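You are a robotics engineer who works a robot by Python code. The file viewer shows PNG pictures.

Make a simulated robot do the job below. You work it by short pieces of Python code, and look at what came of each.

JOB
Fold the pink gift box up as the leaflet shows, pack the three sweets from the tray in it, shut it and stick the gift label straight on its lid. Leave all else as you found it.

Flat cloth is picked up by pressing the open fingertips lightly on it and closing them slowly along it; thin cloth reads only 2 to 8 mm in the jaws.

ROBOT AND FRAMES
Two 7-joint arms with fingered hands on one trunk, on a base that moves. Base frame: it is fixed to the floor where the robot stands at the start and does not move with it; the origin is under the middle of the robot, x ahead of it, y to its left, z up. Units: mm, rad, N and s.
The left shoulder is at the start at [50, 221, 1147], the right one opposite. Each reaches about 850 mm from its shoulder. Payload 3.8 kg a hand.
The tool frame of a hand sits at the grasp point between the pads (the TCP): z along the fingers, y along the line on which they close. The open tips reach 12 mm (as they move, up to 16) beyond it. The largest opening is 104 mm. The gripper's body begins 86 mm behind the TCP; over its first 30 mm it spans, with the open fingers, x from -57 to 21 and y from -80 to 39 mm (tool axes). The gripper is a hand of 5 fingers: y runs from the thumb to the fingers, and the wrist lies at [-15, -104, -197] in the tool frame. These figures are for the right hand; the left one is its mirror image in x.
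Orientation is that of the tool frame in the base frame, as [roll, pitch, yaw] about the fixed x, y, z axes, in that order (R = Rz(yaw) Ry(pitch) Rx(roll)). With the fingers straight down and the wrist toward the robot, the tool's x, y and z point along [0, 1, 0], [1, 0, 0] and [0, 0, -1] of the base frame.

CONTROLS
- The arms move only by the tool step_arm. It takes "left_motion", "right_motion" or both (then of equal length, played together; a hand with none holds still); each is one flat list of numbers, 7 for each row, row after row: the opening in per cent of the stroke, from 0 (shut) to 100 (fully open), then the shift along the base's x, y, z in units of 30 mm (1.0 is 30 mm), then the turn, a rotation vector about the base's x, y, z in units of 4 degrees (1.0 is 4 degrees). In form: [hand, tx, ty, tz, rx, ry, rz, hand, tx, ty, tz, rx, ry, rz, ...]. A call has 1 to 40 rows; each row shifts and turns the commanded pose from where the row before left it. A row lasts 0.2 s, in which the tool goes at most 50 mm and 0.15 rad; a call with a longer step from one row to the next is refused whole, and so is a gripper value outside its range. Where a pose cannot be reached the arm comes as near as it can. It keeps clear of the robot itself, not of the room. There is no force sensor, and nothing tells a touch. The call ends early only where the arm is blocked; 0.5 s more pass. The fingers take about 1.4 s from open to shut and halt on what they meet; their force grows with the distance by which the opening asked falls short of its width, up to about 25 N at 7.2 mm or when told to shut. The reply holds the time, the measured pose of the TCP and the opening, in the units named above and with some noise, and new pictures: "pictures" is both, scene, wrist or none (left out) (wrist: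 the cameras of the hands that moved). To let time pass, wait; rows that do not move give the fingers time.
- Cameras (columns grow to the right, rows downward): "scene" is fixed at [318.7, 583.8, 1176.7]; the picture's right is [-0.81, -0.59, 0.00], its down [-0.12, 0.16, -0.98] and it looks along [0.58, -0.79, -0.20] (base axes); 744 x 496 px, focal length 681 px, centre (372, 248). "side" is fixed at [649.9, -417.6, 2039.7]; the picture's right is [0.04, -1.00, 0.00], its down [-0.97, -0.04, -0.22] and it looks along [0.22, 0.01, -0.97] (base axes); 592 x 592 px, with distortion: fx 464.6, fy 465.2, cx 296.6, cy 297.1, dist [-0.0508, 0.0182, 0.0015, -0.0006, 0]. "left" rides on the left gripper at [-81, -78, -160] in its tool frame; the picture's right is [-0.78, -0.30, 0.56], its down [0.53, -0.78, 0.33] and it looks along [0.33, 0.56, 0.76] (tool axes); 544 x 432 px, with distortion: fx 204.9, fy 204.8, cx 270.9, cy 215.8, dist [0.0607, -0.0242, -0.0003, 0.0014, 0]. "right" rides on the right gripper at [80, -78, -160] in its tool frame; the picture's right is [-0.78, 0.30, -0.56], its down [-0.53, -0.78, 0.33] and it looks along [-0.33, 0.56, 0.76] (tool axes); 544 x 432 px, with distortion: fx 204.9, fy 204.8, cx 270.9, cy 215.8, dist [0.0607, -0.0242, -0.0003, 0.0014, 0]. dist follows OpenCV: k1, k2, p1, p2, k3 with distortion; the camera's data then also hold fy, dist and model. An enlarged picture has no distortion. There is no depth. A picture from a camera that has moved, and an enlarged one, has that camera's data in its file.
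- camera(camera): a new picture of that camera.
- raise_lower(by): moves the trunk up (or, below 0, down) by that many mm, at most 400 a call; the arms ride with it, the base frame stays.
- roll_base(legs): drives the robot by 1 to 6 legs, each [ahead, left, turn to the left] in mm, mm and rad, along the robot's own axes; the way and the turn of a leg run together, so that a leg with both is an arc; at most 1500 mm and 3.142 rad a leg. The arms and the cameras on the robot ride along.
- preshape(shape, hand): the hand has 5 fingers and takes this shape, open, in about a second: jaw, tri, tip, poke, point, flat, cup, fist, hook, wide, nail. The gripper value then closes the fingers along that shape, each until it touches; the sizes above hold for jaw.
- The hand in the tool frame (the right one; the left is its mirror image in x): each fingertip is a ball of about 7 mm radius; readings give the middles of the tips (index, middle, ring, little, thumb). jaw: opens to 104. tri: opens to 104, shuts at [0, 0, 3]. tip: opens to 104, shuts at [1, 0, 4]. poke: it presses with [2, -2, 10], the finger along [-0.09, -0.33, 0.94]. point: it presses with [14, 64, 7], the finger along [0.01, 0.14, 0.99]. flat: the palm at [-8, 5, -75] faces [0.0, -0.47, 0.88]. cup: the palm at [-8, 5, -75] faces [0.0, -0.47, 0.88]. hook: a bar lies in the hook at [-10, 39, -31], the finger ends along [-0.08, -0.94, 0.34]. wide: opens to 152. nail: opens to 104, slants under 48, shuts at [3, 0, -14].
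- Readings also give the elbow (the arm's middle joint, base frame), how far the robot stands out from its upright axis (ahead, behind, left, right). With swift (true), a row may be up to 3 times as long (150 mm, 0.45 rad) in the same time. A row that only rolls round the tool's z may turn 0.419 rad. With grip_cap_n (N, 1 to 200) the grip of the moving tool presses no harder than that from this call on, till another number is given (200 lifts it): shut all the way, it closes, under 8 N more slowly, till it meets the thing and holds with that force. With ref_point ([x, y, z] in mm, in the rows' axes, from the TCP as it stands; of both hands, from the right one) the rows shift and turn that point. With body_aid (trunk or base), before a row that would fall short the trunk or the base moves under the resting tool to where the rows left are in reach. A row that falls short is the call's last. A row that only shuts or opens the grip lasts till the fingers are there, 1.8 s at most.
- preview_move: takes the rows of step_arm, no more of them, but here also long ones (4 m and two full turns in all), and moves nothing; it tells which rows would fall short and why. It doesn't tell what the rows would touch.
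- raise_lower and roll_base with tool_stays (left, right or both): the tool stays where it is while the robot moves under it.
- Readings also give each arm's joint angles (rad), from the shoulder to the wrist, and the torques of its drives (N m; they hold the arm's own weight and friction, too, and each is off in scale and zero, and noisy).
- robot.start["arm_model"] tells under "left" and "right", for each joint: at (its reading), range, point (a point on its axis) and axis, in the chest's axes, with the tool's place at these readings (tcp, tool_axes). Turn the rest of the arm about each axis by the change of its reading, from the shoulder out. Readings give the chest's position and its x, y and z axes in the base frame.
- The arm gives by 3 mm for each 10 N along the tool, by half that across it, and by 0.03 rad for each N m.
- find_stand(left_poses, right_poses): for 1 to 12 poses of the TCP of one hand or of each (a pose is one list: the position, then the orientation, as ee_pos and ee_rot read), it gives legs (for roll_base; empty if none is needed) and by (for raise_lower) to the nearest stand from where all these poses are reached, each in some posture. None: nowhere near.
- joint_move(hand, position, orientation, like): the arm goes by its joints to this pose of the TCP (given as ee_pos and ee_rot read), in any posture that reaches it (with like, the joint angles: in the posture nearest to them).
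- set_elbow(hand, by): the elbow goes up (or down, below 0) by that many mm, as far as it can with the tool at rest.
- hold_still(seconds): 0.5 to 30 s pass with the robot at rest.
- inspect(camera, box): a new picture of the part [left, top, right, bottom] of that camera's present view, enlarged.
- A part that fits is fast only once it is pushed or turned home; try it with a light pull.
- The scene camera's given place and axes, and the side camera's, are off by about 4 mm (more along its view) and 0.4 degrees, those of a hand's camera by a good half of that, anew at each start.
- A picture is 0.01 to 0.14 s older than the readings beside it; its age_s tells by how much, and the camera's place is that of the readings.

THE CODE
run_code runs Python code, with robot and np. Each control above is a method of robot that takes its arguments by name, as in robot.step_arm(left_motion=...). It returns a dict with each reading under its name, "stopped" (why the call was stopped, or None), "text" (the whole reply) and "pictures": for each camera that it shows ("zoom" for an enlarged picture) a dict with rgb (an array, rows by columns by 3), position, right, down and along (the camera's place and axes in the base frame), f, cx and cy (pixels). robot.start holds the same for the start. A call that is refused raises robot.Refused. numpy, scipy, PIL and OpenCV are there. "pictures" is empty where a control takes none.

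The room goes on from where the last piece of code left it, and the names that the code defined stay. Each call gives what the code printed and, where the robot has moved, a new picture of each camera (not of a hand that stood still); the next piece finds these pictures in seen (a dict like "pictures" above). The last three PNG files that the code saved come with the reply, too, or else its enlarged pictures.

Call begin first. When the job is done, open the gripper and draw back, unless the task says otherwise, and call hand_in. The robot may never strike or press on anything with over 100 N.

Request:
begin()

```text
The code runs in /workdir/runs/start0.
clock: 0.0
left_ee_pos: [581.1, -51.2, 1033.2]
left_ee_rot: [-3.142, -0.001, 1.571]
left_gripper_width: 103.8
left_shape: jaw
left_fingertips: [[-6.3, 57.7, 2.8], [10.5, 59.1, 4.5], [28.5, 59.9, -0.4], [42.7, 56.5, -19.9], [0.3, -59.4, 1.8]]
left_joint angles: [1.405, 0.075, -0.937, 1.454, 0.539, -1.77, 0.937]
left_joint torques: [18.93, -0.36, 5.45, 2.69, -0.53, 0.23, -0.23]
left_elbow: [333.3, 219.4, 1073.5]
right_ee_pos: [366.8, -424.3, 1027.5]
right_ee_rot: [3.141, 0.0, 1.569]
right_gripper_width: 103.6
right_shape: jaw
right_fingertips: [[6.1, 58.0, 2.7], [-9.8, 59.9, 4.1], [-27.8, 59.5, 0.6], [-42.7, 56.9, -19.7], [0.2, -58.9, 2.2]]
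right_joint angles: [-0.321, 1.016, 1.025, 2.29, 1.297, -1.62, 0.222]
right_joint torques: [4.01, 9.65, 7.46, 0.49, -0.23, 0.88, -0.02]
right_elbow: [6.0, -480.7, 1018.9]
trunk travel left (down, up): [-225.0, 231.0]
robot x, y, heading: [-4.2, -0.7, 0.003]
stands out: [656.0, 389.0, 301.0, 550.0]
chest position: [10.4, 0.4, 1152.7]
chest axes: [[0.99, 0.0, -0.141], [0.0, 1.0, 0.0001], [0.141, -0.0001, 0.99]]
at 0 s; pictures: scene, right, left, side
```

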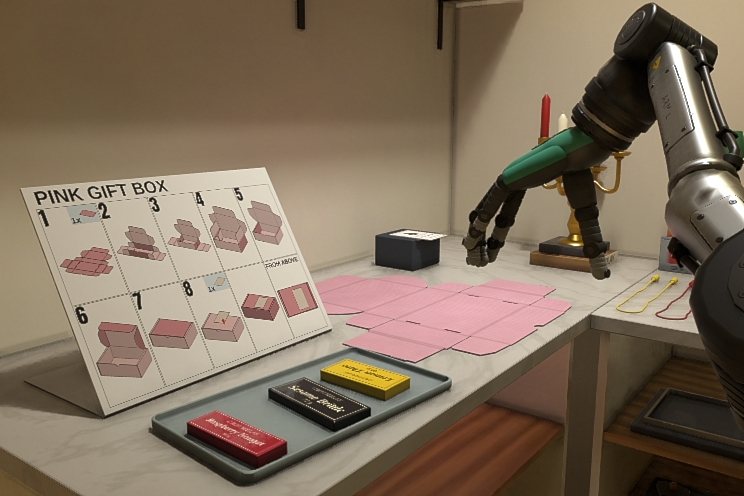

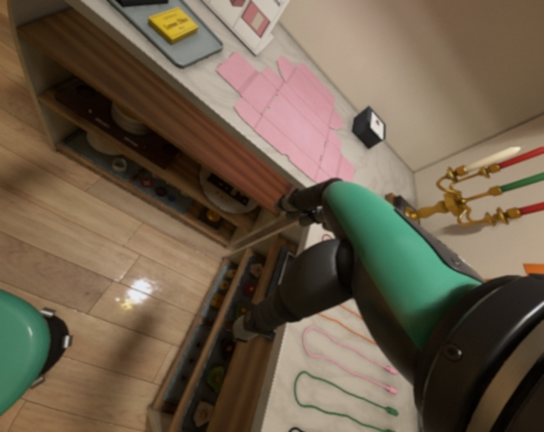

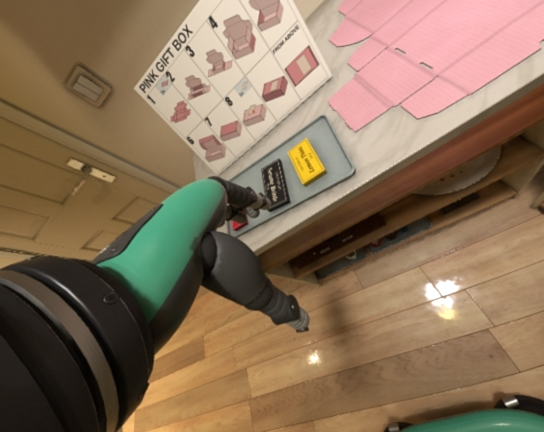

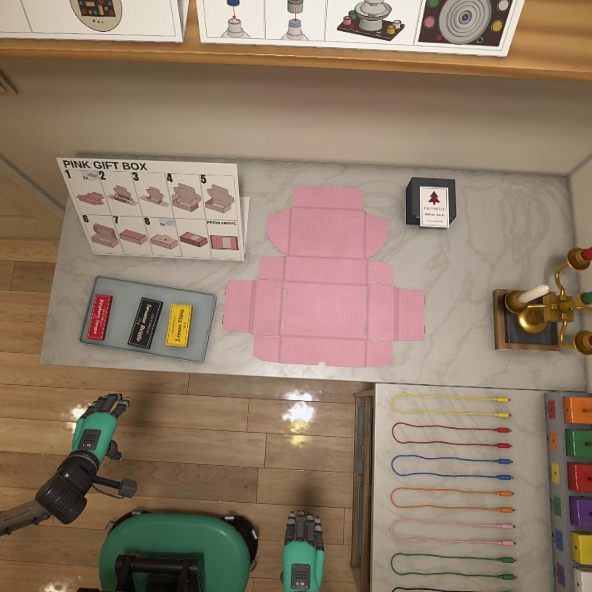

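```python
import numpy as np, cv2, json
from PIL import Image
def sv(p,name):
    Image.fromarray(p['rgb']).save(name)
print(robot.start.keys())
r=robot.inspect(camera='scene',box=[20,160,190,300]); sv(r['pictures']['zoom'],'a.png'); print(r['text'])
r=robot.inspect(camera='scene',box=[140,160,310,300]); sv(r['pictures']['zoom'],'b.png')
r=robot.inspect(camera='side',box=[205,165,445,385]); sv(r['pictures']['zoom'],'c.png');print(r['text'])
print(robot.start['arm_model'])
```

```text
dict_keys(['stopped', 'text', 'clock', 'left_ee_pos', 'left_ee_rot', 'left_gripper_width', 'left_shape', 'left_fingertips', 'left_joint angles', 'left_joint torques', 'left_elbow', 'right_ee_pos', 'right_ee_rot', 'right_gripper_width', 'right_shape', 'right_fingertips', 'right_joint angles', 'right_joint torques', 'right_elbow', 'trunk travel left (down, up)', 'robot x, y, heading', 'stands out', 'chest position', 'chest axes', 'pictures', 'arm_model'])
3.54 times; it has an f, cx and cy of its own
2.45 times; it has an f, cx and cy of its own
{'left': {'at': [1.40482, 0.0754, -0.93742, 1.45403, 0.53878, -1.76941, 0.93654], 'range': [[-1.15192, 2.96706], [-0.40143, 2.56563], [-2.56563, 2.56563], [0.03491, 2.51327], [-2.86234, 2.86234], [-2.00713, 2.00713], [-3.00197, 3.00197]], 'point': [[39.7, 152.2, 0.2], [39.7, 221.2, 0.2], [125.9, 227.8, -14.2], [331.6, 219.4, -30.9], [388.4, 141.6, 20.1], [448.8, -34.5, 143.0], [487.8, -34.5, 104.2]], 'axis': [[0.0, -1.0, 0.0001], [0.1649, 0.0001, 0.9863], [-0.9835, -0.0752, 0.1645], [-0.089, -0.5903, -0.8022], [-0.271, 0.7894, -0.5508], [-0.5681, -0.5931, -0.5705], [-0.7083, -0.0006, 0.7059]], 'slides': [False, False, False, False, False, False, False], 'tcp': [580.0, -49.4, -37.6], 'tool_axes': [[-0.0009, 1.0, 0.0], [0.99, 0.0009, 0.1408], [0.1408, 0.0001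, -0.99]]}, 'right': {'at': [-0.32132, 1.01508, 1.02538, 2.28935, 1.29748, -1.62001, 0.22201], 'range': [[-1.15192, 2.96706], [-0.40143, 2.56563], [-2.56563, 2.56563], [0.03491, 2.51327], [-2.86234, 2.86234], [-2.00713, 2.00713], [-3.00197, 3.00197]], 'point': [[39.7, -151.9, 0.2], [39.7, -221.0, 0.3], [25.1, -295.4, -43.6], [12.4, -482.4, -130.3], [91.3, -487.0, -55.2], [236.9, -438.0, 106.5], [275.8, -438.0, 67.7]], 'axis': [[0.0, -1.0, 0.0001], [-0.9489, 0.0001, 0.3157], [-0.1665, -0.8496, -0.5004], [-0.6721, -0.2736, 0.6881], [0.6527, 0.2199, 0.725], [0.1553, -0.9755, 0.156], [0.7085, -0.0001, -0.7057]], 'slides': [False, False, False, False, False, False, False], 'tcp': [368.1, -423.0, -74.0], 'tool_axes': [[0.0, 1.0, -0.0001], [0.99, 0.0, 0.1411], [0.1411, -0.0001, -0.99]]}}
at 0 s; pictures: a.png, b.png, c.png
```

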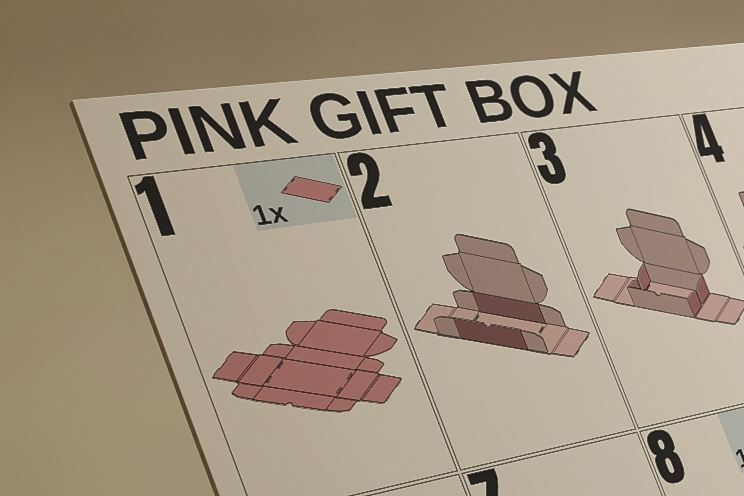

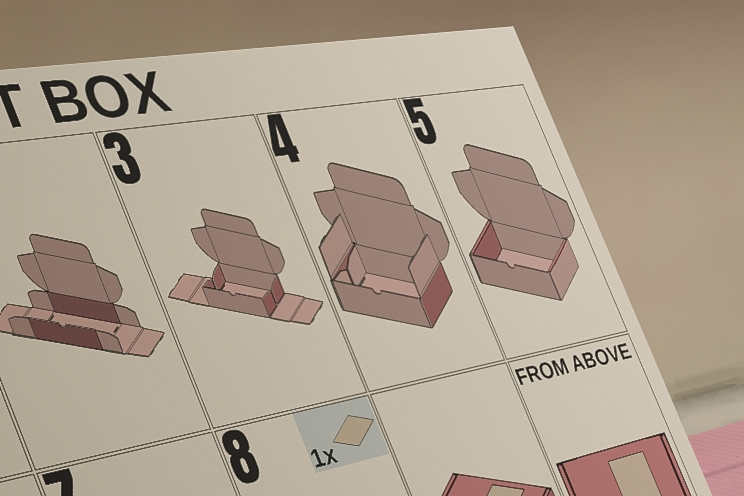

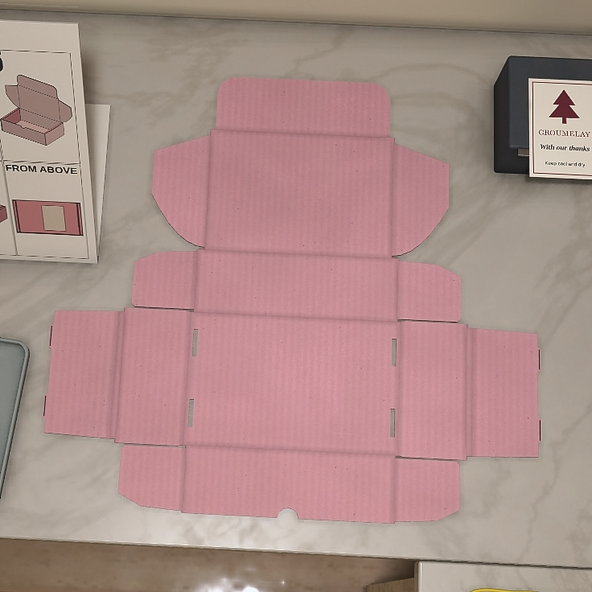

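```python
r=robot.inspect(camera='scene',box=[70,285,200,405]); sv(r['pictures']['zoom'],'a.png'); print(r['text'])
r=robot.inspect(camera='scene',box=[180,255,330,370]); sv(r['pictures']['zoom'],'b.png')
r=robot.inspect(camera='side',box=[135,165,245,265]); sv(r['pictures']['zoom'],'c.png');print(r['text'])
```

```text
4.13 times; it has an f, cx and cy of its own
5.31 times; it has an f, cx and cy of its own
at 0 s; pictures: a.png, b.png, c.png
```

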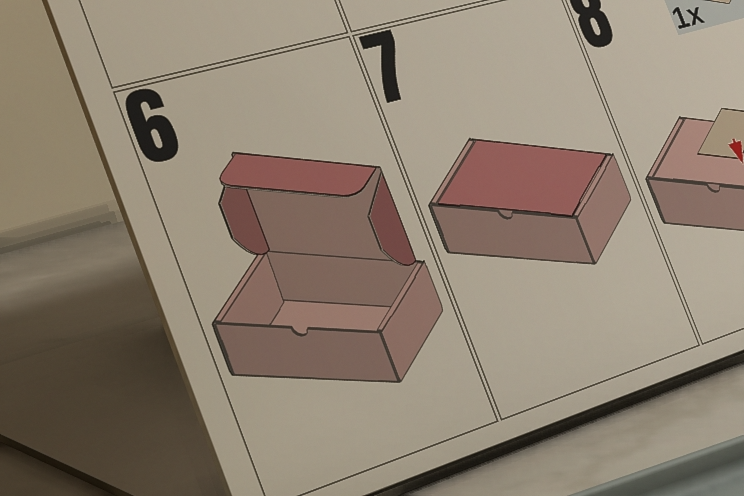

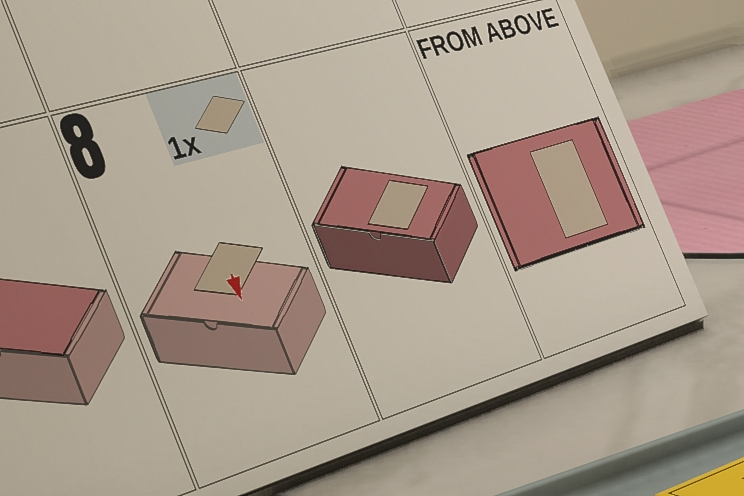

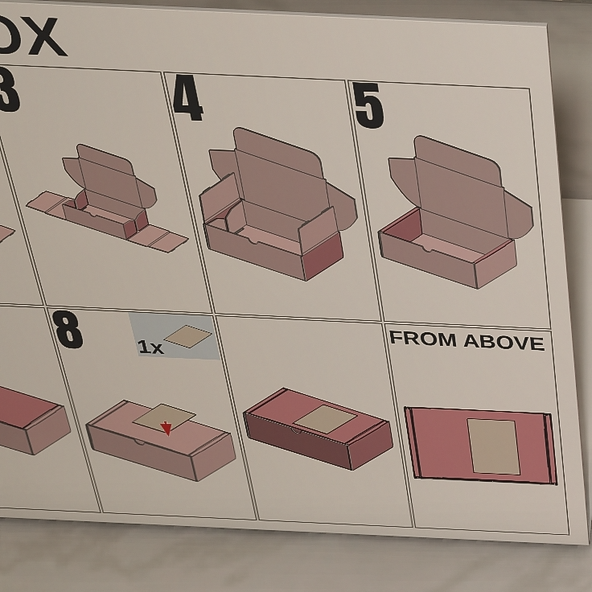

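```python
r=robot.inspect(camera='scene',box=[105,205,229,280]); sv(r['pictures']['zoom'],'a.png'); print(r['text'])
r=robot.inspect(camera='scene',box=[190,185,300,265]); sv(r['pictures']['zoom'],'b.png')
r=robot.inspect(camera='side',box=[390,160,485,255]); sv(r['pictures']['zoom'],'c.png');print(r['text'])
```

```text
6.00 times; it has an f, cx and cy of its own
6.08 times; it has an f, cx and cy of its own
at 0 s; pictures: a.png, b.png, c.png
```

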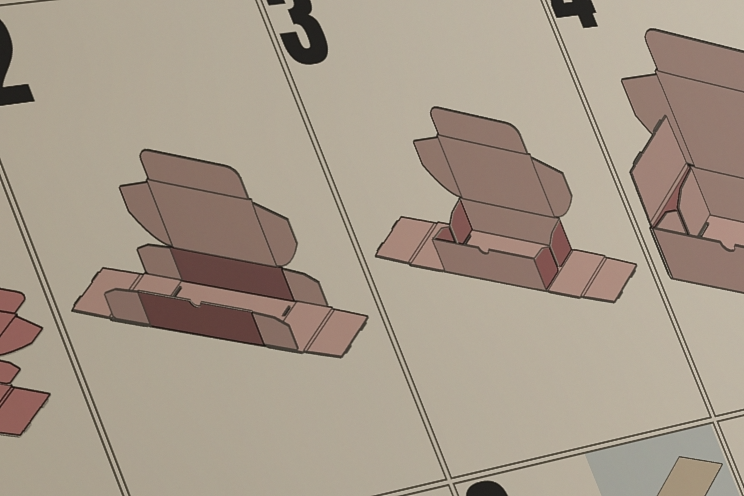

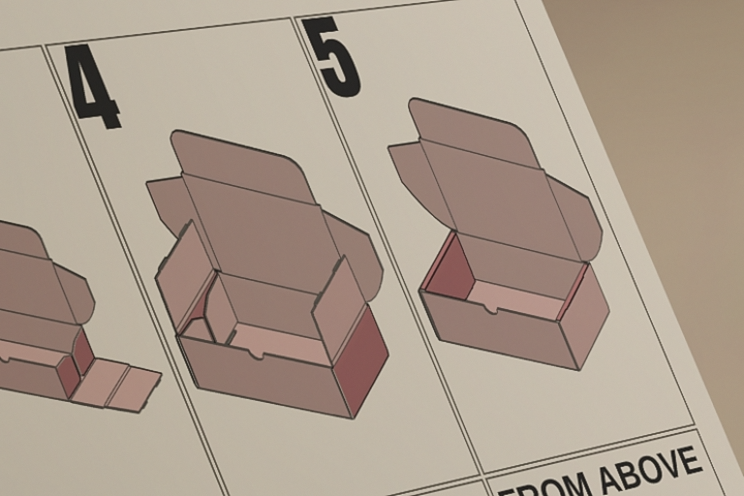

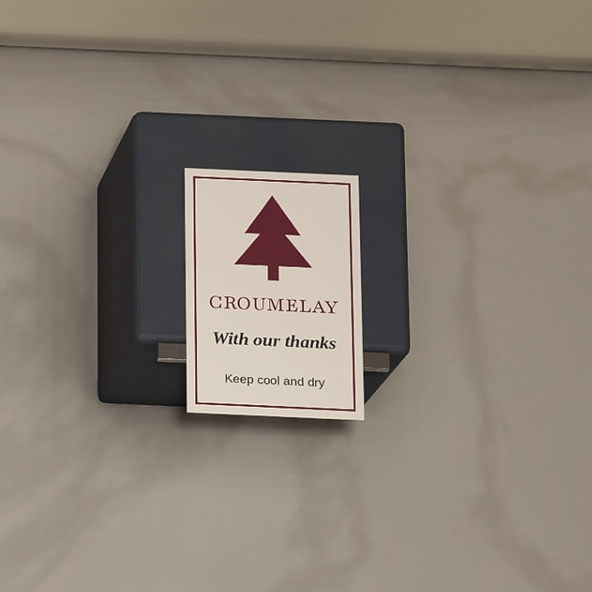

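```python
S=robot.start['pictures']
for k,p in S.items(): print(k,{a:(b if a!='rgb' else b.shape) for a,b in p.items()})
def ray(p,u,v):
    f=p['f']; fy=p.get('fy',f) or f
    if p.get('dist') is not None:
        K=np.array([[f,0,p['cx']],[0,fy,p['cy']],[0,0,1.]])
        q=cv2.undistortPointsIter(np.array([[[u,v]]],float),K,np.array(p['dist'],float),None,None,(3,100,1e-9))[0,0]
        x,y=q
    else:
        x=(u-p['cx'])/f; y=(v-p['cy'])/fy
    d=x*np.array(p['right'])+y*np.array(p['down'])+np.array(p['along'])
    return np.array(p['position'],float), d/np.linalg.norm(d)
def onz(p,u,v,z):
    o,d=ray(p,u,v); return o+d*(z-o[2])/d[2]
def tri(*obs):
    A=np.zeros((3,3));b=np.zeros(3);R=[]
    for p,u,v in obs:
        o,d=ray(p,u,v);M=np.eye(3)-np.outer(d,d);A+=M;b+=M@o;R.append((o,M))
    X=np.linalg.solve(A,b)
    return X,[round(float(np.linalg.norm(M@(X-o))),1) for o,M in R]
def proj(p,X):
    X=np.atleast_2d(np.array(X,float))-np.array(p['position'])
    Rm=np.array([p['right'],p['down'],p['along']],float)
    c=X@np.linalg.inv(Rm)
    x=c[:,0]/c[:,2];y=c[:,1]/c[:,2]
    f=p['f']; fy=p.get('fy',f) or f
    if p.get('dist') is not None:
        k1,k2,p1,p2,k3=p['dist'];r2=x*x+y*y;s=1+k1*r2+k2*r2**2+k3*r2**3
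        x,y=x*s+2*p1*x*y+p2*(r2+2*x*x), y*s+p1*(r2+2*y*y)+2*p2*x*y
    return np.stack([f*x+p['cx'],fy*y+p['cy']],1)
def zoom(cam,box,name=None):
    p=robot.inspect(camera=cam,box=[int(b) for b in box])['pictures']['zoom']
    if name: sv(p,name)
    return p
np.set_printoptions(precision=1,suppress=True,linewidth=150)
z1=zoom('scene',[310,225,590,385],'a.png')
z2=zoom('side',[215,175,435,375],'b.png')
z3=zoom('scene',[360,205,470,285],'c.png')
print({a:b for a,b in z2.items() if a!='rgb'})
```

```text
scene {'position': array([ 318.7,  583.8, 1176.7]), 'right': array([-0.8074, -0.59  ,  0.    ]), 'down': array([-0.1158,  0.1584, -0.9806]), 'along': array([ 0.5785, -0.7917, -0.1962]), 'f': 681.4, 'cx': 372.0, 'cy': 248.0, 'age_s': 0.048, 'rgb': (496, 744, 3)}
right {'position': array([ 287.9, -343.5, 1185.3]), 'right': array([ 0.2964, -0.7752,  0.5579]), 'down': array([-0.7762, -0.5359, -0.3322]), 'along': array([ 0.5565, -0.3346, -0.7605]), 'f': 204.9, 'cx': 270.9, 'cy': 215.8, 'fy': 204.8, 'dist': array([ 0.0607, -0.0242, -0.0003,  0.0014,  0.    ]), 'model': 'radial', 'age_s': 0.03, 'rgb': (432, 544, 3)}
left {'position': array([ 503.1, -131.8, 1190.7]), 'right': array([-0.2949, -0.7752, -0.5586]), 'down': array([-0.7776,  0.5344, -0.331 ]), 'along': array([ 0.5552,  0.3368, -0.7605]), 'f': 204.9, 'cx': 270.9, 'cy': 215.8, 'fy': 204.8, 'dist': array([ 0.0607, -0.0242, -0.0003,  0.0014,  0.    ]), 'model': 'radial', 'age_s': 0.018, 'rgb': (432, 544, 3)}
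side {'position': array([ 649.9, -417.6, 2039.7]), 'right': array([ 0.0391, -0.9992,  0.    ]), 'down': array([-0.974 , -0.0382, -0.2234]), 'along': array([ 0.2232,  0.0087, -0.9747]), 'f': 464.6, 'cx': 296.6, 'cy': 297.1, 'fy': 465.2, 'dist': array([-0.0508,  0.0182,  0.0015, -0.0006,  0.    ]), 'model': 'radial', 'age_s': 0.041, 'rgb': (592, 592, 3)}
{'position': array([ 649.9, -417.6, 2039.7]), 'right': array([ 0., -1.,  0.]), 'down': array([-1. , -0. , -0.2]), 'along': array([ 0.2,  0. , -1. ]), 'f': 1240.9, 'cx': 218.8, 'cy': 356.0, 'age_s': 0.041}
at 0 s; pictures: a.png, b.png, c.png
```

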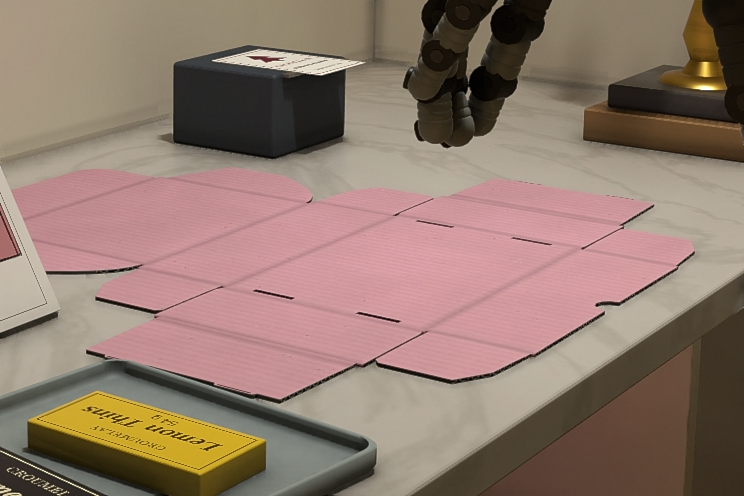

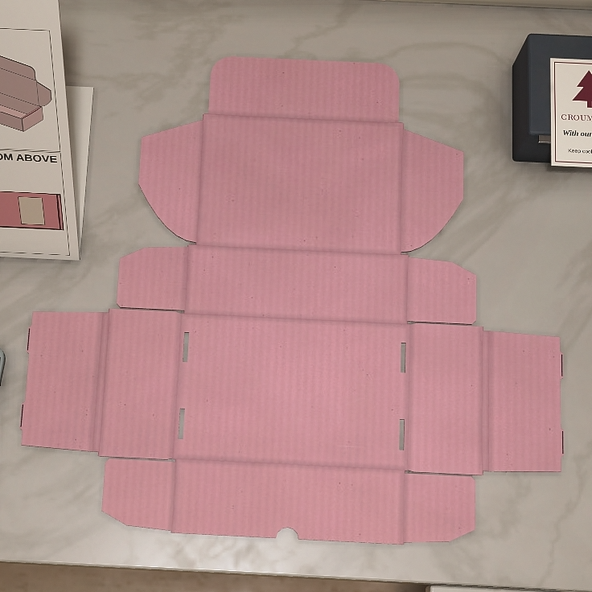

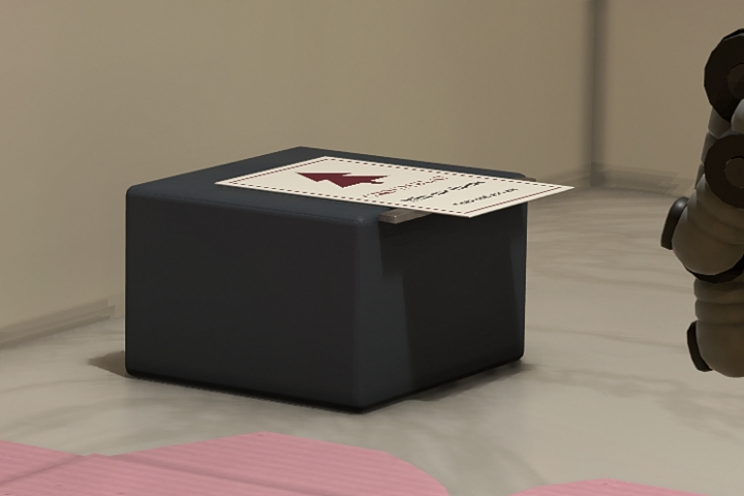

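```python
pairs={'slot LB':((274,294),(185,347)),'slot LF':((380,317),(181,423)),'slot RB':((434,224),(403,357)),'slot RF':((531,240),(402,435)),
'L inner back corner':((86,351),(33,311)),'L inner front corner':((281,398),(21,445)),'R inner front':((654,205),(562,471)),'front L ear':((453,379),(102,511)),
}
for k,(a,b) in pairs.items(): print(k,*tri((z1,*a),(z2,*b)))
z4=zoom('side',[390,160,485,255])
for k,(a,b) in {'lab BL':((215,183),(185,168)),'lab BR':((326,156),(358,175)),'lab FL':((470,217),(187,412)),'lab FR':((575,187),(364,419))}.items(): print(k,*tri((z3,*a),(z4,*b)))
```

```text
slot LB [ 934.3 -373.9  818.4] [3.6, 3.6]
slot LF [ 855.7 -373.6  818.1] [4.3, 4.3]
slot RB [ 933.1 -594.1  816.9] [3.3, 3.3]
slot RF [ 853.6 -593.2  817.8] [2.8, 2.8]
L inner back corner [ 966.5 -217.5  817. ] [3.5, 3.5]
L inner front corner [ 827.9 -215.8  818.8] [3.6, 3.6]
R inner front [ 823.7 -752.4  814.7] [3.3, 3.3]
front L ear [ 765.8 -299.7  818.2] [3.6, 3.6]
lab BL [1230.1 -729.8  890.6] [3.2, 3.2]
lab BR [1229.5 -806.   890.5] [3.5, 3.5]
lab FL [1115.4 -728.4  890.1] [3.5, 3.5]
lab FR [1115.1 -804.8  890.2] [3.5, 3.5]
at 0 s; pictures: 014_zoom.png
```

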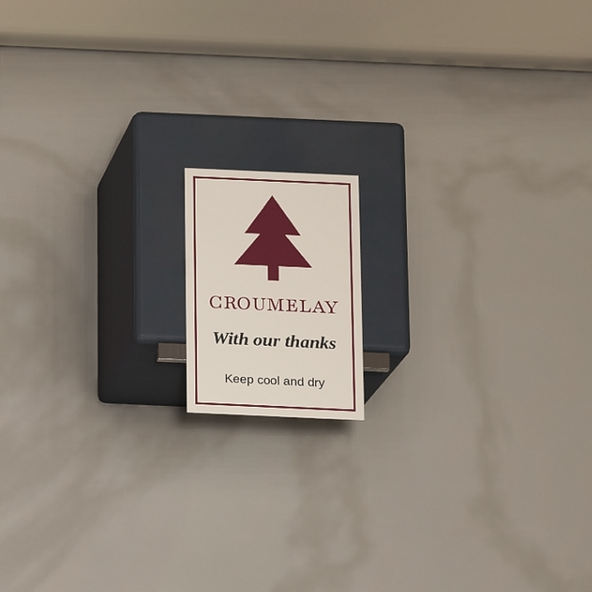

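```python
sd=S['side']
for n,(u,v) in {'table front L':(40,364),'table front mid':(200,373),'corner':(375,383),'rc edge':(372,590),'back':(400,166),'backR':(570,176),'leaf FR':(243,261),'leaf FL':(80,254),'tray':(216,296),'tray2':(206,361),'tray3':(80,347),'tray4':(96,276),'cand':(495,290),'cand2':(493,347)}.items(): print(n,onz(sd,u,v,815))
for n,(u,v) in {'base front':(178,513),'base L':(100,560),'base R':(257,545)}.items(): print(n,onz(sd,u,v,400),onz(sd,u,v,200))
zoom('side',[60,370,400,592],'a.png')
zoom('scene',[330,320,450,400],'b.png')
zoom('scene',[420,270,590,380],'c.png')
print(robot.find_stand(left_poses=[[900,-250,850,3.14,0,1.57],[900,-650,900,3.14,0,0.8],[1150,-400,850,3.14,0,1.2]],right_poses=[[900,-750,850,3.14,0,1.57],[1150,-500,850,3.14,0,1.57]])['text'])
```

```text
table front L [722.6 266.5 815. ]
table front mid [ 717.5 -162.4  815. ]
corner [ 709.6 -619.5  815. ]
rc edge [ 218.7 -615.9  815. ]
back [1333.6 -692.6  815. ]
backR [ 1327.1 -1195.6   815. ]
leaf FR [1026.5 -255.1  815. ]
leaf FL [1030.4  202.5  815. ]
tray [ 924.9 -188.4  815. ]
tray2 [ 749.2 -175.6  815. ]
tray3 [772.  164.8 815. ]
tray4 [968.7 148.2 815. ]
cand [ 971.9 -949.2  815. ]
cand2 [ 815.1 -934.9  815. ]
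base front [279.7 -40.  400. ] [234.6   6.1 200. ]
base L [123.7 202.9 400. ] [ 59.5 278.6 200. ]
base R [ 193.3 -306.6  400. ] [ 137.6 -293.1  200. ]
legs: [[525.0, -375.0, 0.0]]
by: 0.0
at 0 s; pictures: scene, side, a.png, b.png, c.png
```

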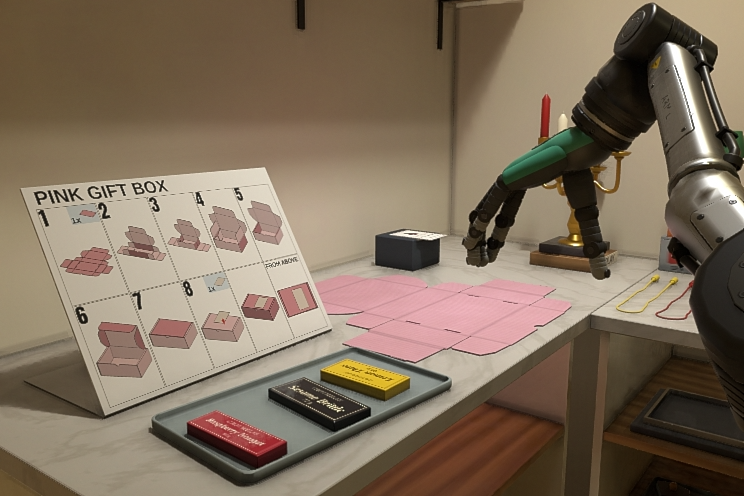

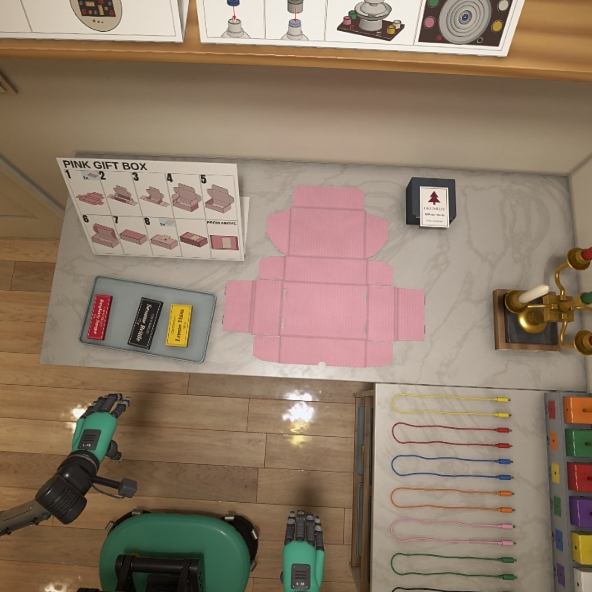

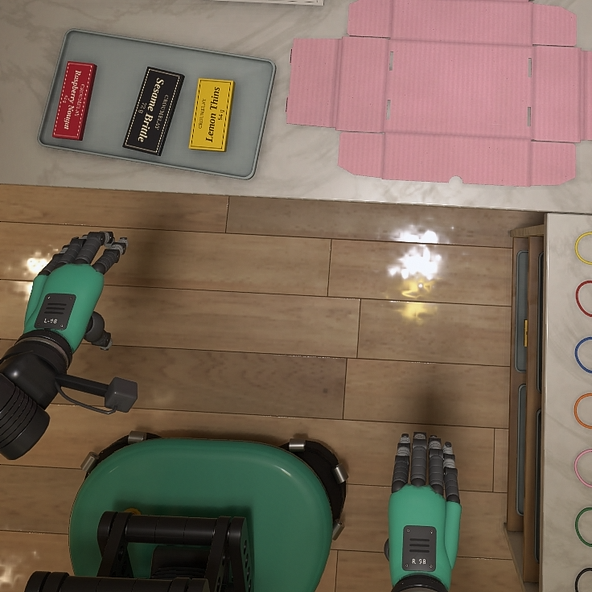

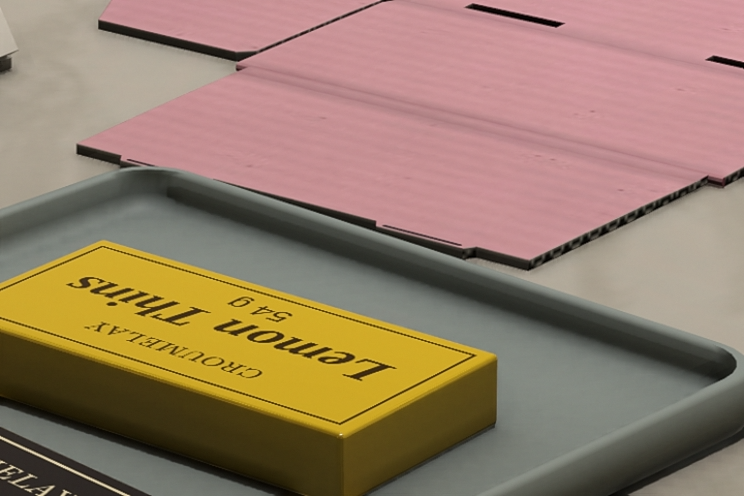

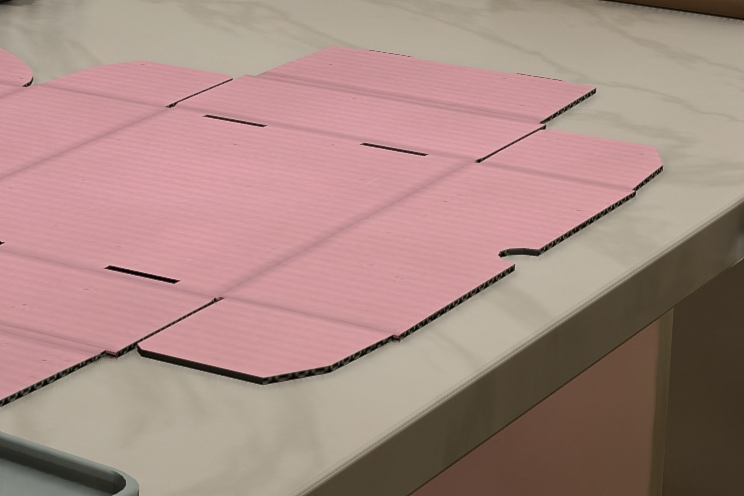

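```python
from scipy.spatial.transform import Rotation as Rot
def montage(ims,name,cols=3,w=None):
    ims=[i['rgb'] if isinstance(i,dict) else i for i in ims]
    if w: ims=[cv2.resize(i,(w,int(i.shape[0]*w/i.shape[1])),interpolation=cv2.INTER_AREA) for i in ims]
    H=max(i.shape[0] for i in ims);W=max(i.shape[1] for i in ims)
    rows=(len(ims)+cols-1)//cols
    M=np.zeros((rows*H,cols*W,3),np.uint8)
    for k,i in enumerate(ims): M[(k//cols)*H:(k//cols)*H+i.shape[0],(k%cols)*W:(k%cols)*W+i.shape[1]]=i
    Image.fromarray(M).save(name)
ims=[];ims2=[]
def grip_only(h,g):
    return robot.step_arm(**{h+'_motion':[g,0,0,0,0,0,0]})
for sh,gs in [('nail',[100,45,20,0]),('tip',[0]),('jaw',[30,0]),('poke',[100]),('point',[100])]:
    r=robot.preshape(shape=sh,hand='left')
    for g in gs:
        r=grip_only('left',g)
        print(sh,g,r['left_gripper_width'],r['left_fingertips'],r['left_ee_pos'],r['clock'])
        ims.append(zoom('scene',[440,120,650,300]))
montage(ims,'a.png',3,520)
```

```text
nail 100 103.9 [[0.4, 57.9, 1.8], [8.6, -4.0, -46.3], [24.4, -6.6, -54.8], [36.6, -8.2, -61.7], [-0.4, -59.5, 2.4]] [581.1, -51.2, 1033.2] 1.6
nail 45 46.5 [[-0.7, 31.7, -13.3], [8.6, -4.0, -46.3], [25.5, -7.4, -56.2], [36.6, -8.2, -61.7], [-1.5, -30.7, -13.8]] [581.1, -51.2, 1033.2] 3.1
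nail 20 21.2 [[-2.9, 17.6, -14.0], [8.6, -4.0, -46.3], [25.3, -6.3, -55.0], [36.6, -8.2, -61.7], [-2.8, -18.0, -15.1]] [581.1, -51.2, 1033.2] 4.7
nail 0 0.0 [[-3.6, 4.4, -13.7], [8.6, -4.0, -46.3], [25.3, -6.3, -55.0], [36.6, -8.2, -61.7], [-1.9, -7.2, -14.4]] [581.1, -51.2, 1033.2] 6.2
tip 0 67.2 [[-0.3, 45.7, 6.2], [9.8, -4.1, -47.0], [25.3, -6.9, -54.5], [36.2, -7.6, -61.7], [0.4, -24.7, 2.9]] [581.1, -51.2, 1033.2] 12.6
jaw 30 30.8 [[-6.0, 21.2, 3.6], [10.6, 22.5, 4.8], [26.5, 22.7, 0.8], [42.5, 24.7, -12.4], [0.5, -24.0, 2.6]] [581.1, -51.2, 1033.2] 15.4
jaw 0 0.0 [[-5.4, 4.3, 4.6], [10.7, 4.6, 3.0], [28.1, 4.3, -0.3], [42.8, 5.4, -12.1], [0.7, -3.9, 3.1]] [581.1, -51.2, 1033.2] 17.1
poke 100 0.0 [[-2.3, -0.3, 3.2], [8.2, -3.5, -47.4], [25.5, -7.1, -55.4], [36.4, -9.6, -62.0], [-6.2, -2.3, -40.9]] [581.1, -51.2, 1033.2] 19.4
point 100 96.1 [[-14.2, 62.3, -0.1], [9.8, -7.0, -57.3], [24.7, -9.9, -63.0], [36.5, -9.8, -66.8], [-17.2, 31.0, -27.1]] [581.1, -51.2, 1033.2] 21.5
at 21 s; pictures: scene, left, side, a.png
```

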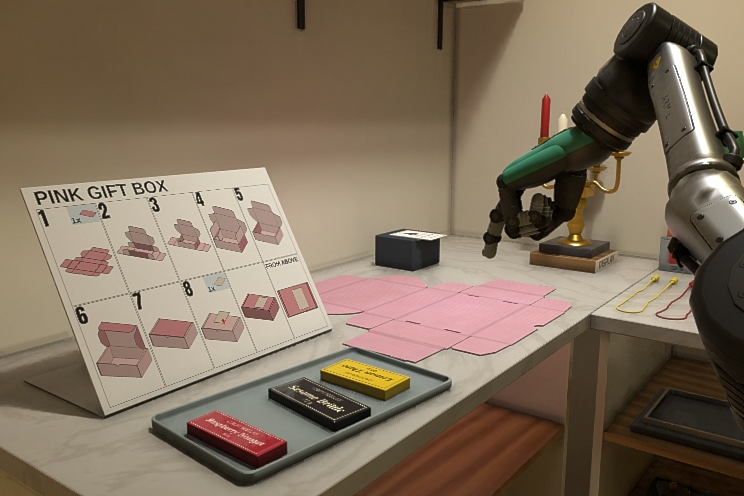

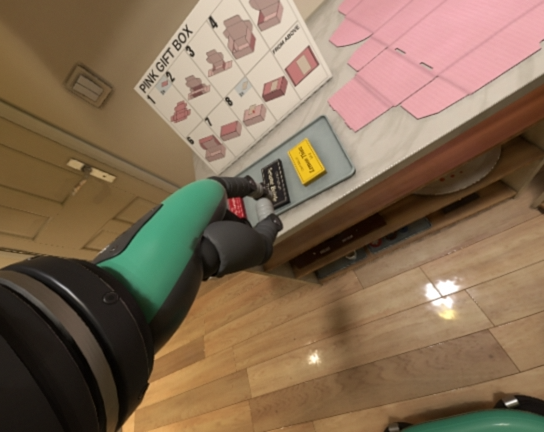

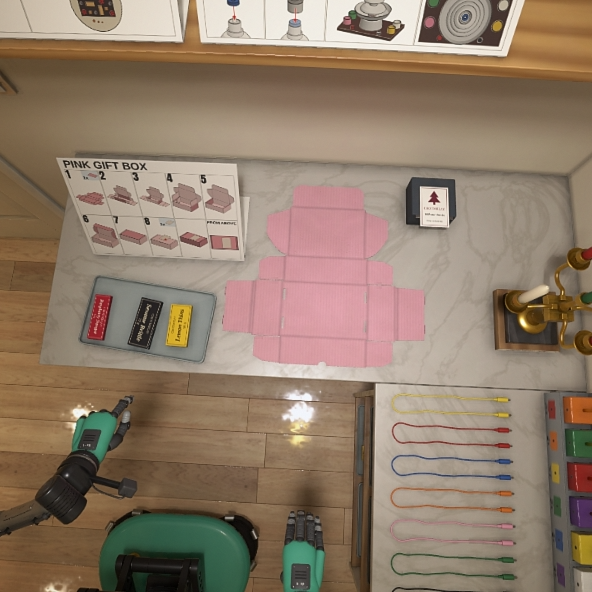

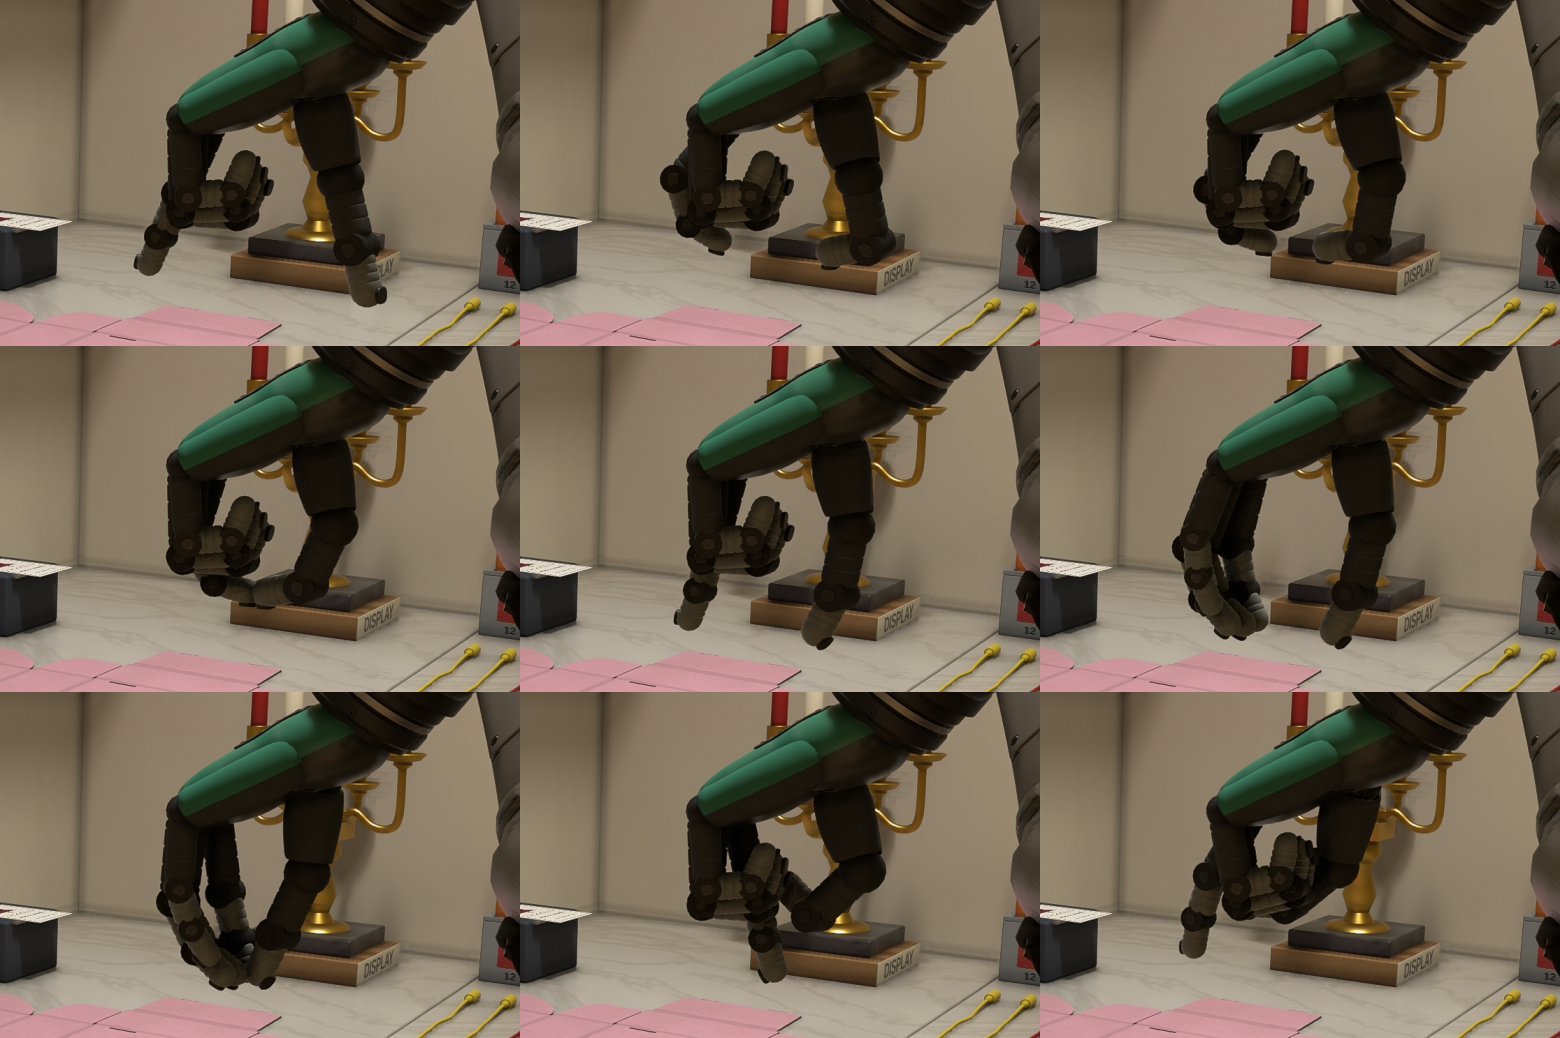

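```python
r=robot.preshape(shape='jaw',hand='left'); r=grip_only('left',100)
print(r['left_fingertips'])
r=robot.roll_base(legs=[[300,-230,0]]); print(r['text'])
zoom('side',[130,330,420,592],'a.png')
```

```text
[[-6.1, 57.8, 2.3], [11.4, 59.5, 3.4], [27.0, 58.4, -0.6], [43.0, 56.4, -18.9], [0.1, -58.5, 2.1]]
clock: 26.2
left_ee_pos: [877.7, -281.7, 1032.5]
left_ee_rot: [-3.14, -0.001, 1.571]
left_gripper_width: 97.3
left_shape: jaw
left_fingertips: [[-6.1, 57.8, 2.3], [11.4, 59.5, 3.4], [26.7, 59.9, 0.6], [43.0, 54.6, -17.5], [-0.7, -58.7, 1.5]]
left_joint angles: [1.405, 0.075, -0.937, 1.454, 0.539, -1.77, 0.937]
left_joint torques: [18.99, 0.04, 5.41, 2.17, -0.56, 0.28, -0.23]
left_elbow: [633.4, -13.3, 1074.5]
right_ee_pos: [662.8, -655.3, 1026.2]
right_ee_rot: [-3.14, 0.0, 1.568]
right_gripper_width: 103.6
right_shape: jaw
right_fingertips: [[6.1, 58.0, 2.7], [-9.8, 59.9, 4.1], [-27.8, 59.5, 0.6], [-42.7, 56.9, -19.7], [0.2, -58.9, 2.2]]
right_joint angles: [-0.321, 1.014, 1.025, 2.29, 1.297, -1.62, 0.222]
right_joint torques: [3.77, 9.74, 7.84, 0.51, -0.18, 0.85, 0.04]
right_elbow: [304.6, -716.0, 1020.9]
trunk travel left (down, up): [-225.0, 231.0]
robot x, y, heading: [297.7, -233.9, 0.0]
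stands out: [657.0, 359.0, 349.0, 550.0]
chest position: [310.0, -233.1, 1152.0]
chest axes: [[0.9899, -0.0009, -0.1416], [0.001, 1.0, 0.0004], [0.1416, -0.0005, 0.9899]]
at 26 s; pictures: scene, right, left, side, a.png
```

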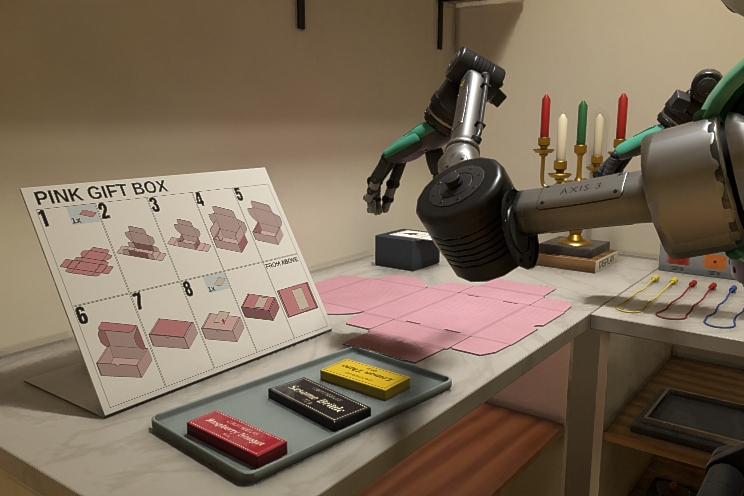

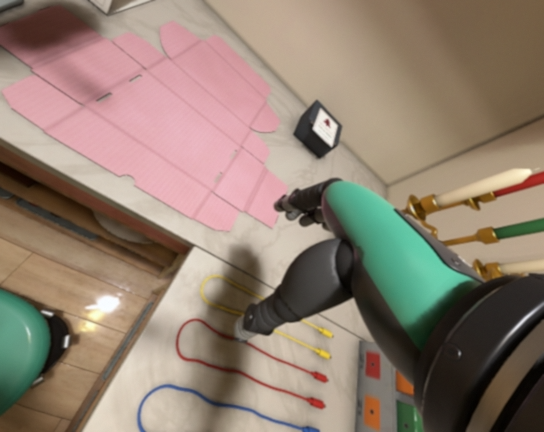

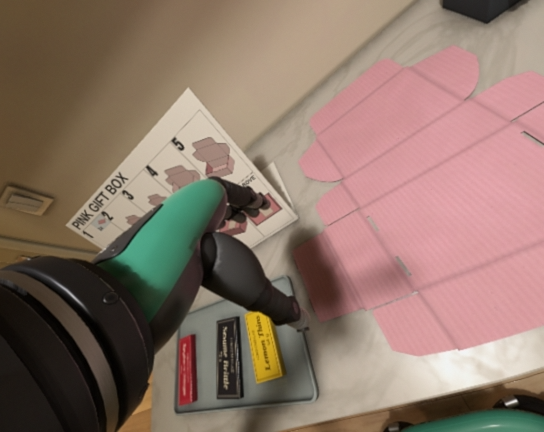

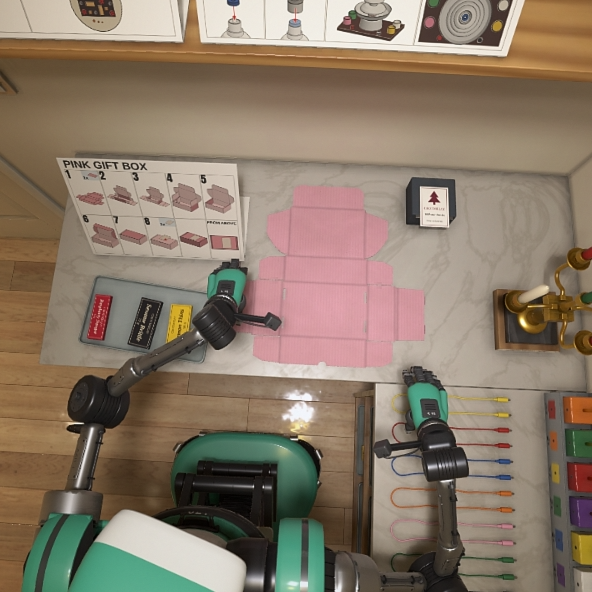

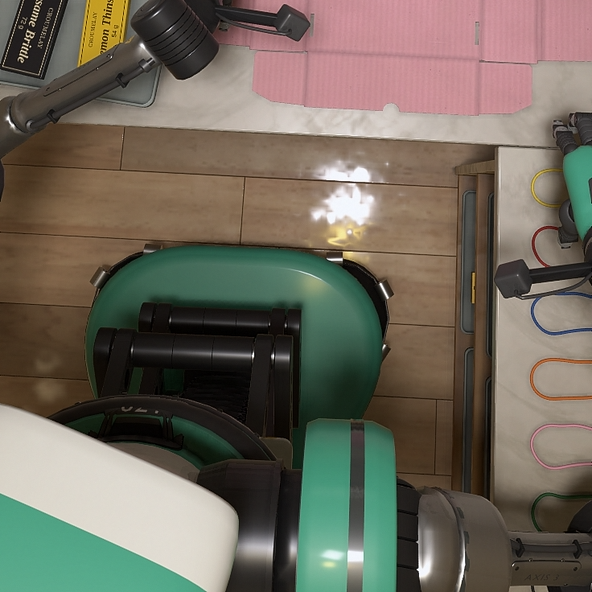

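```python
sd=seen['side']
print(onz(sd,323,454,100),onz(sd,171,447,100),onz(sd,246,431,250),onz(sd,353,450,100))
R0=np.array([[0,1,0],[1,0,0],[0,0,-1.]]).T
def Rx(a): return Rot.from_euler('x',a,degrees=True).as_matrix()
def Ry(a): return Rot.from_euler('y',a,degrees=True).as_matrix()
def Rz(a): return Rot.from_euler('z',a,degrees=True).as_matrix()
def ori(yaw=0,pitch=0,roll=0): return Rz(yaw)@Ry(-pitch)@Rx(roll)@R0
def A(*a): return np.array(a,float)
ST={}; CMD={}; G={'left':100,'right':100}
def upd(r):
    for k,v in r.items():
        if k not in('pictures','text'): ST[k]=v
    return r
def meas(h): return np.array(ST[h+'_ee_pos'],float), Rot.from_euler('xyz',ST[h+'_ee_rot']).as_matrix()
def sync(hs=('left','right')):
    for h in hs: CMD[h]=meas(h)
def tips(h):
    p,R=meas(h); return p+np.array(ST[h+'_fingertips'])@R.T
def mkrows(h,wps,v,w):
    p,R=CMD[h]; g=G[h]; rows=[]
    for wp in wps:
        if isinstance(wp,int):
            rows+=[[g,0,0,0,0,0,0]]*wp; continue
        P=p if wp[0] is None else np.array(wp[0],float)
        Q=R if len(wp)<2 or wp[1] is None else wp[1]
        if len(wp)>2 and wp[2] is not None: g=wp[2]
        rv=Rot.from_matrix(Q@R.T).as_rotvec()
        n=int(max(1,np.ceil(np.linalg.norm(P-p)/v-1e-6),np.ceil(np.linalg.norm(rv)/w-1e-6)))
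        if len(wp)>3: n=max(n,wp[3])
        rows+=[[g,*((P-p)/n/30),*(np.degrees(rv)/n/4)]]*n
        p,R=P,Q
    return rows
def applyrows(h,rows):
    p,R=CMD[h]
    for r in rows:
        p=p+np.array(r[1:4])*30; R=Rot.from_rotvec(np.radians(np.array(r[4:7])*4)).as_matrix()@R; G[h]=r[0]
    CMD[h]=(p,R)
def rep(hs=('left','right')):
    for h in hs:
        p,R=meas(h); e=p-CMD[h][0]; er=np.degrees(Rot.from_matrix(R@CMD[h][1].T).as_rotvec())
        print(h[0].upper(),p,'err',e,er,'w',ST[h+'_gripper_width'],'q',[round(x,2) for x in ST[h+'_joint angles']])
class Stop(Exception): pass
def go(L=None,R=None,v=30,w=0.12,prev=False,quiet=False,**kw):
    rows={}
    if L is not None: rows['left']=mkrows('left',L,v,w)
    if R is not None: rows['right']=mkrows('right',R,v,w)
    n=max(len(x) for x in rows.values())
    for h in rows: rows[h]=rows[h]+[[rows[h][-1][0],0,0,0,0,0,0]]*(n-len(rows[h]))
    if prev:
        r=robot.preview_move(**{h+'_motion':[float(x) for row in rows[h][:40] for x in row] for h in rows}); print(n,'rows:',r['text']); return r
    for i in range(0,n,40):
        r=upd(robot.step_arm(**{h+'_motion':[float(x) for row in rows[h][i:i+40] for x in row] for h in rows},**kw))
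        for h in rows: applyrows(h,rows[h][i:i+40])
        extra=[l for l in r['text'].split('\n') if not any(l.startswith(k) for k in ('clock','left_','right_','trunk travel','robot x','stands','chest'))]
        if r['stopped'] or extra: print('!!',r['stopped'],extra)
        if r['stopped']:
            rep(rows); raise Stop(r['stopped'])
    if not quiet: rep(rows)
    return r
r=upd(robot.roll_base(legs=[[100,-55,0]])); print(r['stopped'],ST['robot x, y, heading'],ST['chest position']); sync(); rep()
```

```text
[ 457.  -530.9  100. ] [458.5  79.4 100. ] [ 542.6 -233.6  250. ] [ 476.7 -650.6  100. ]
None [398.1, -285.7, 0.001] [408.4, -288.0, 1152.3]
L [ 978.8 -339.3 1031.6] err [0. 0. 0.] [0. 0. 0.] w 97.3 q [1.41, 0.07, -0.94, 1.45, 0.54, -1.77, 0.94]
R [ 763.3 -710.6 1025. ] err [0. 0. 0.] [0. 0. 0.] w 103.6 q [-0.32, 1.01, 1.02, 2.29, 1.3, -1.62, 0.22]
at 30 s; pictures: scene, right, left, side
```

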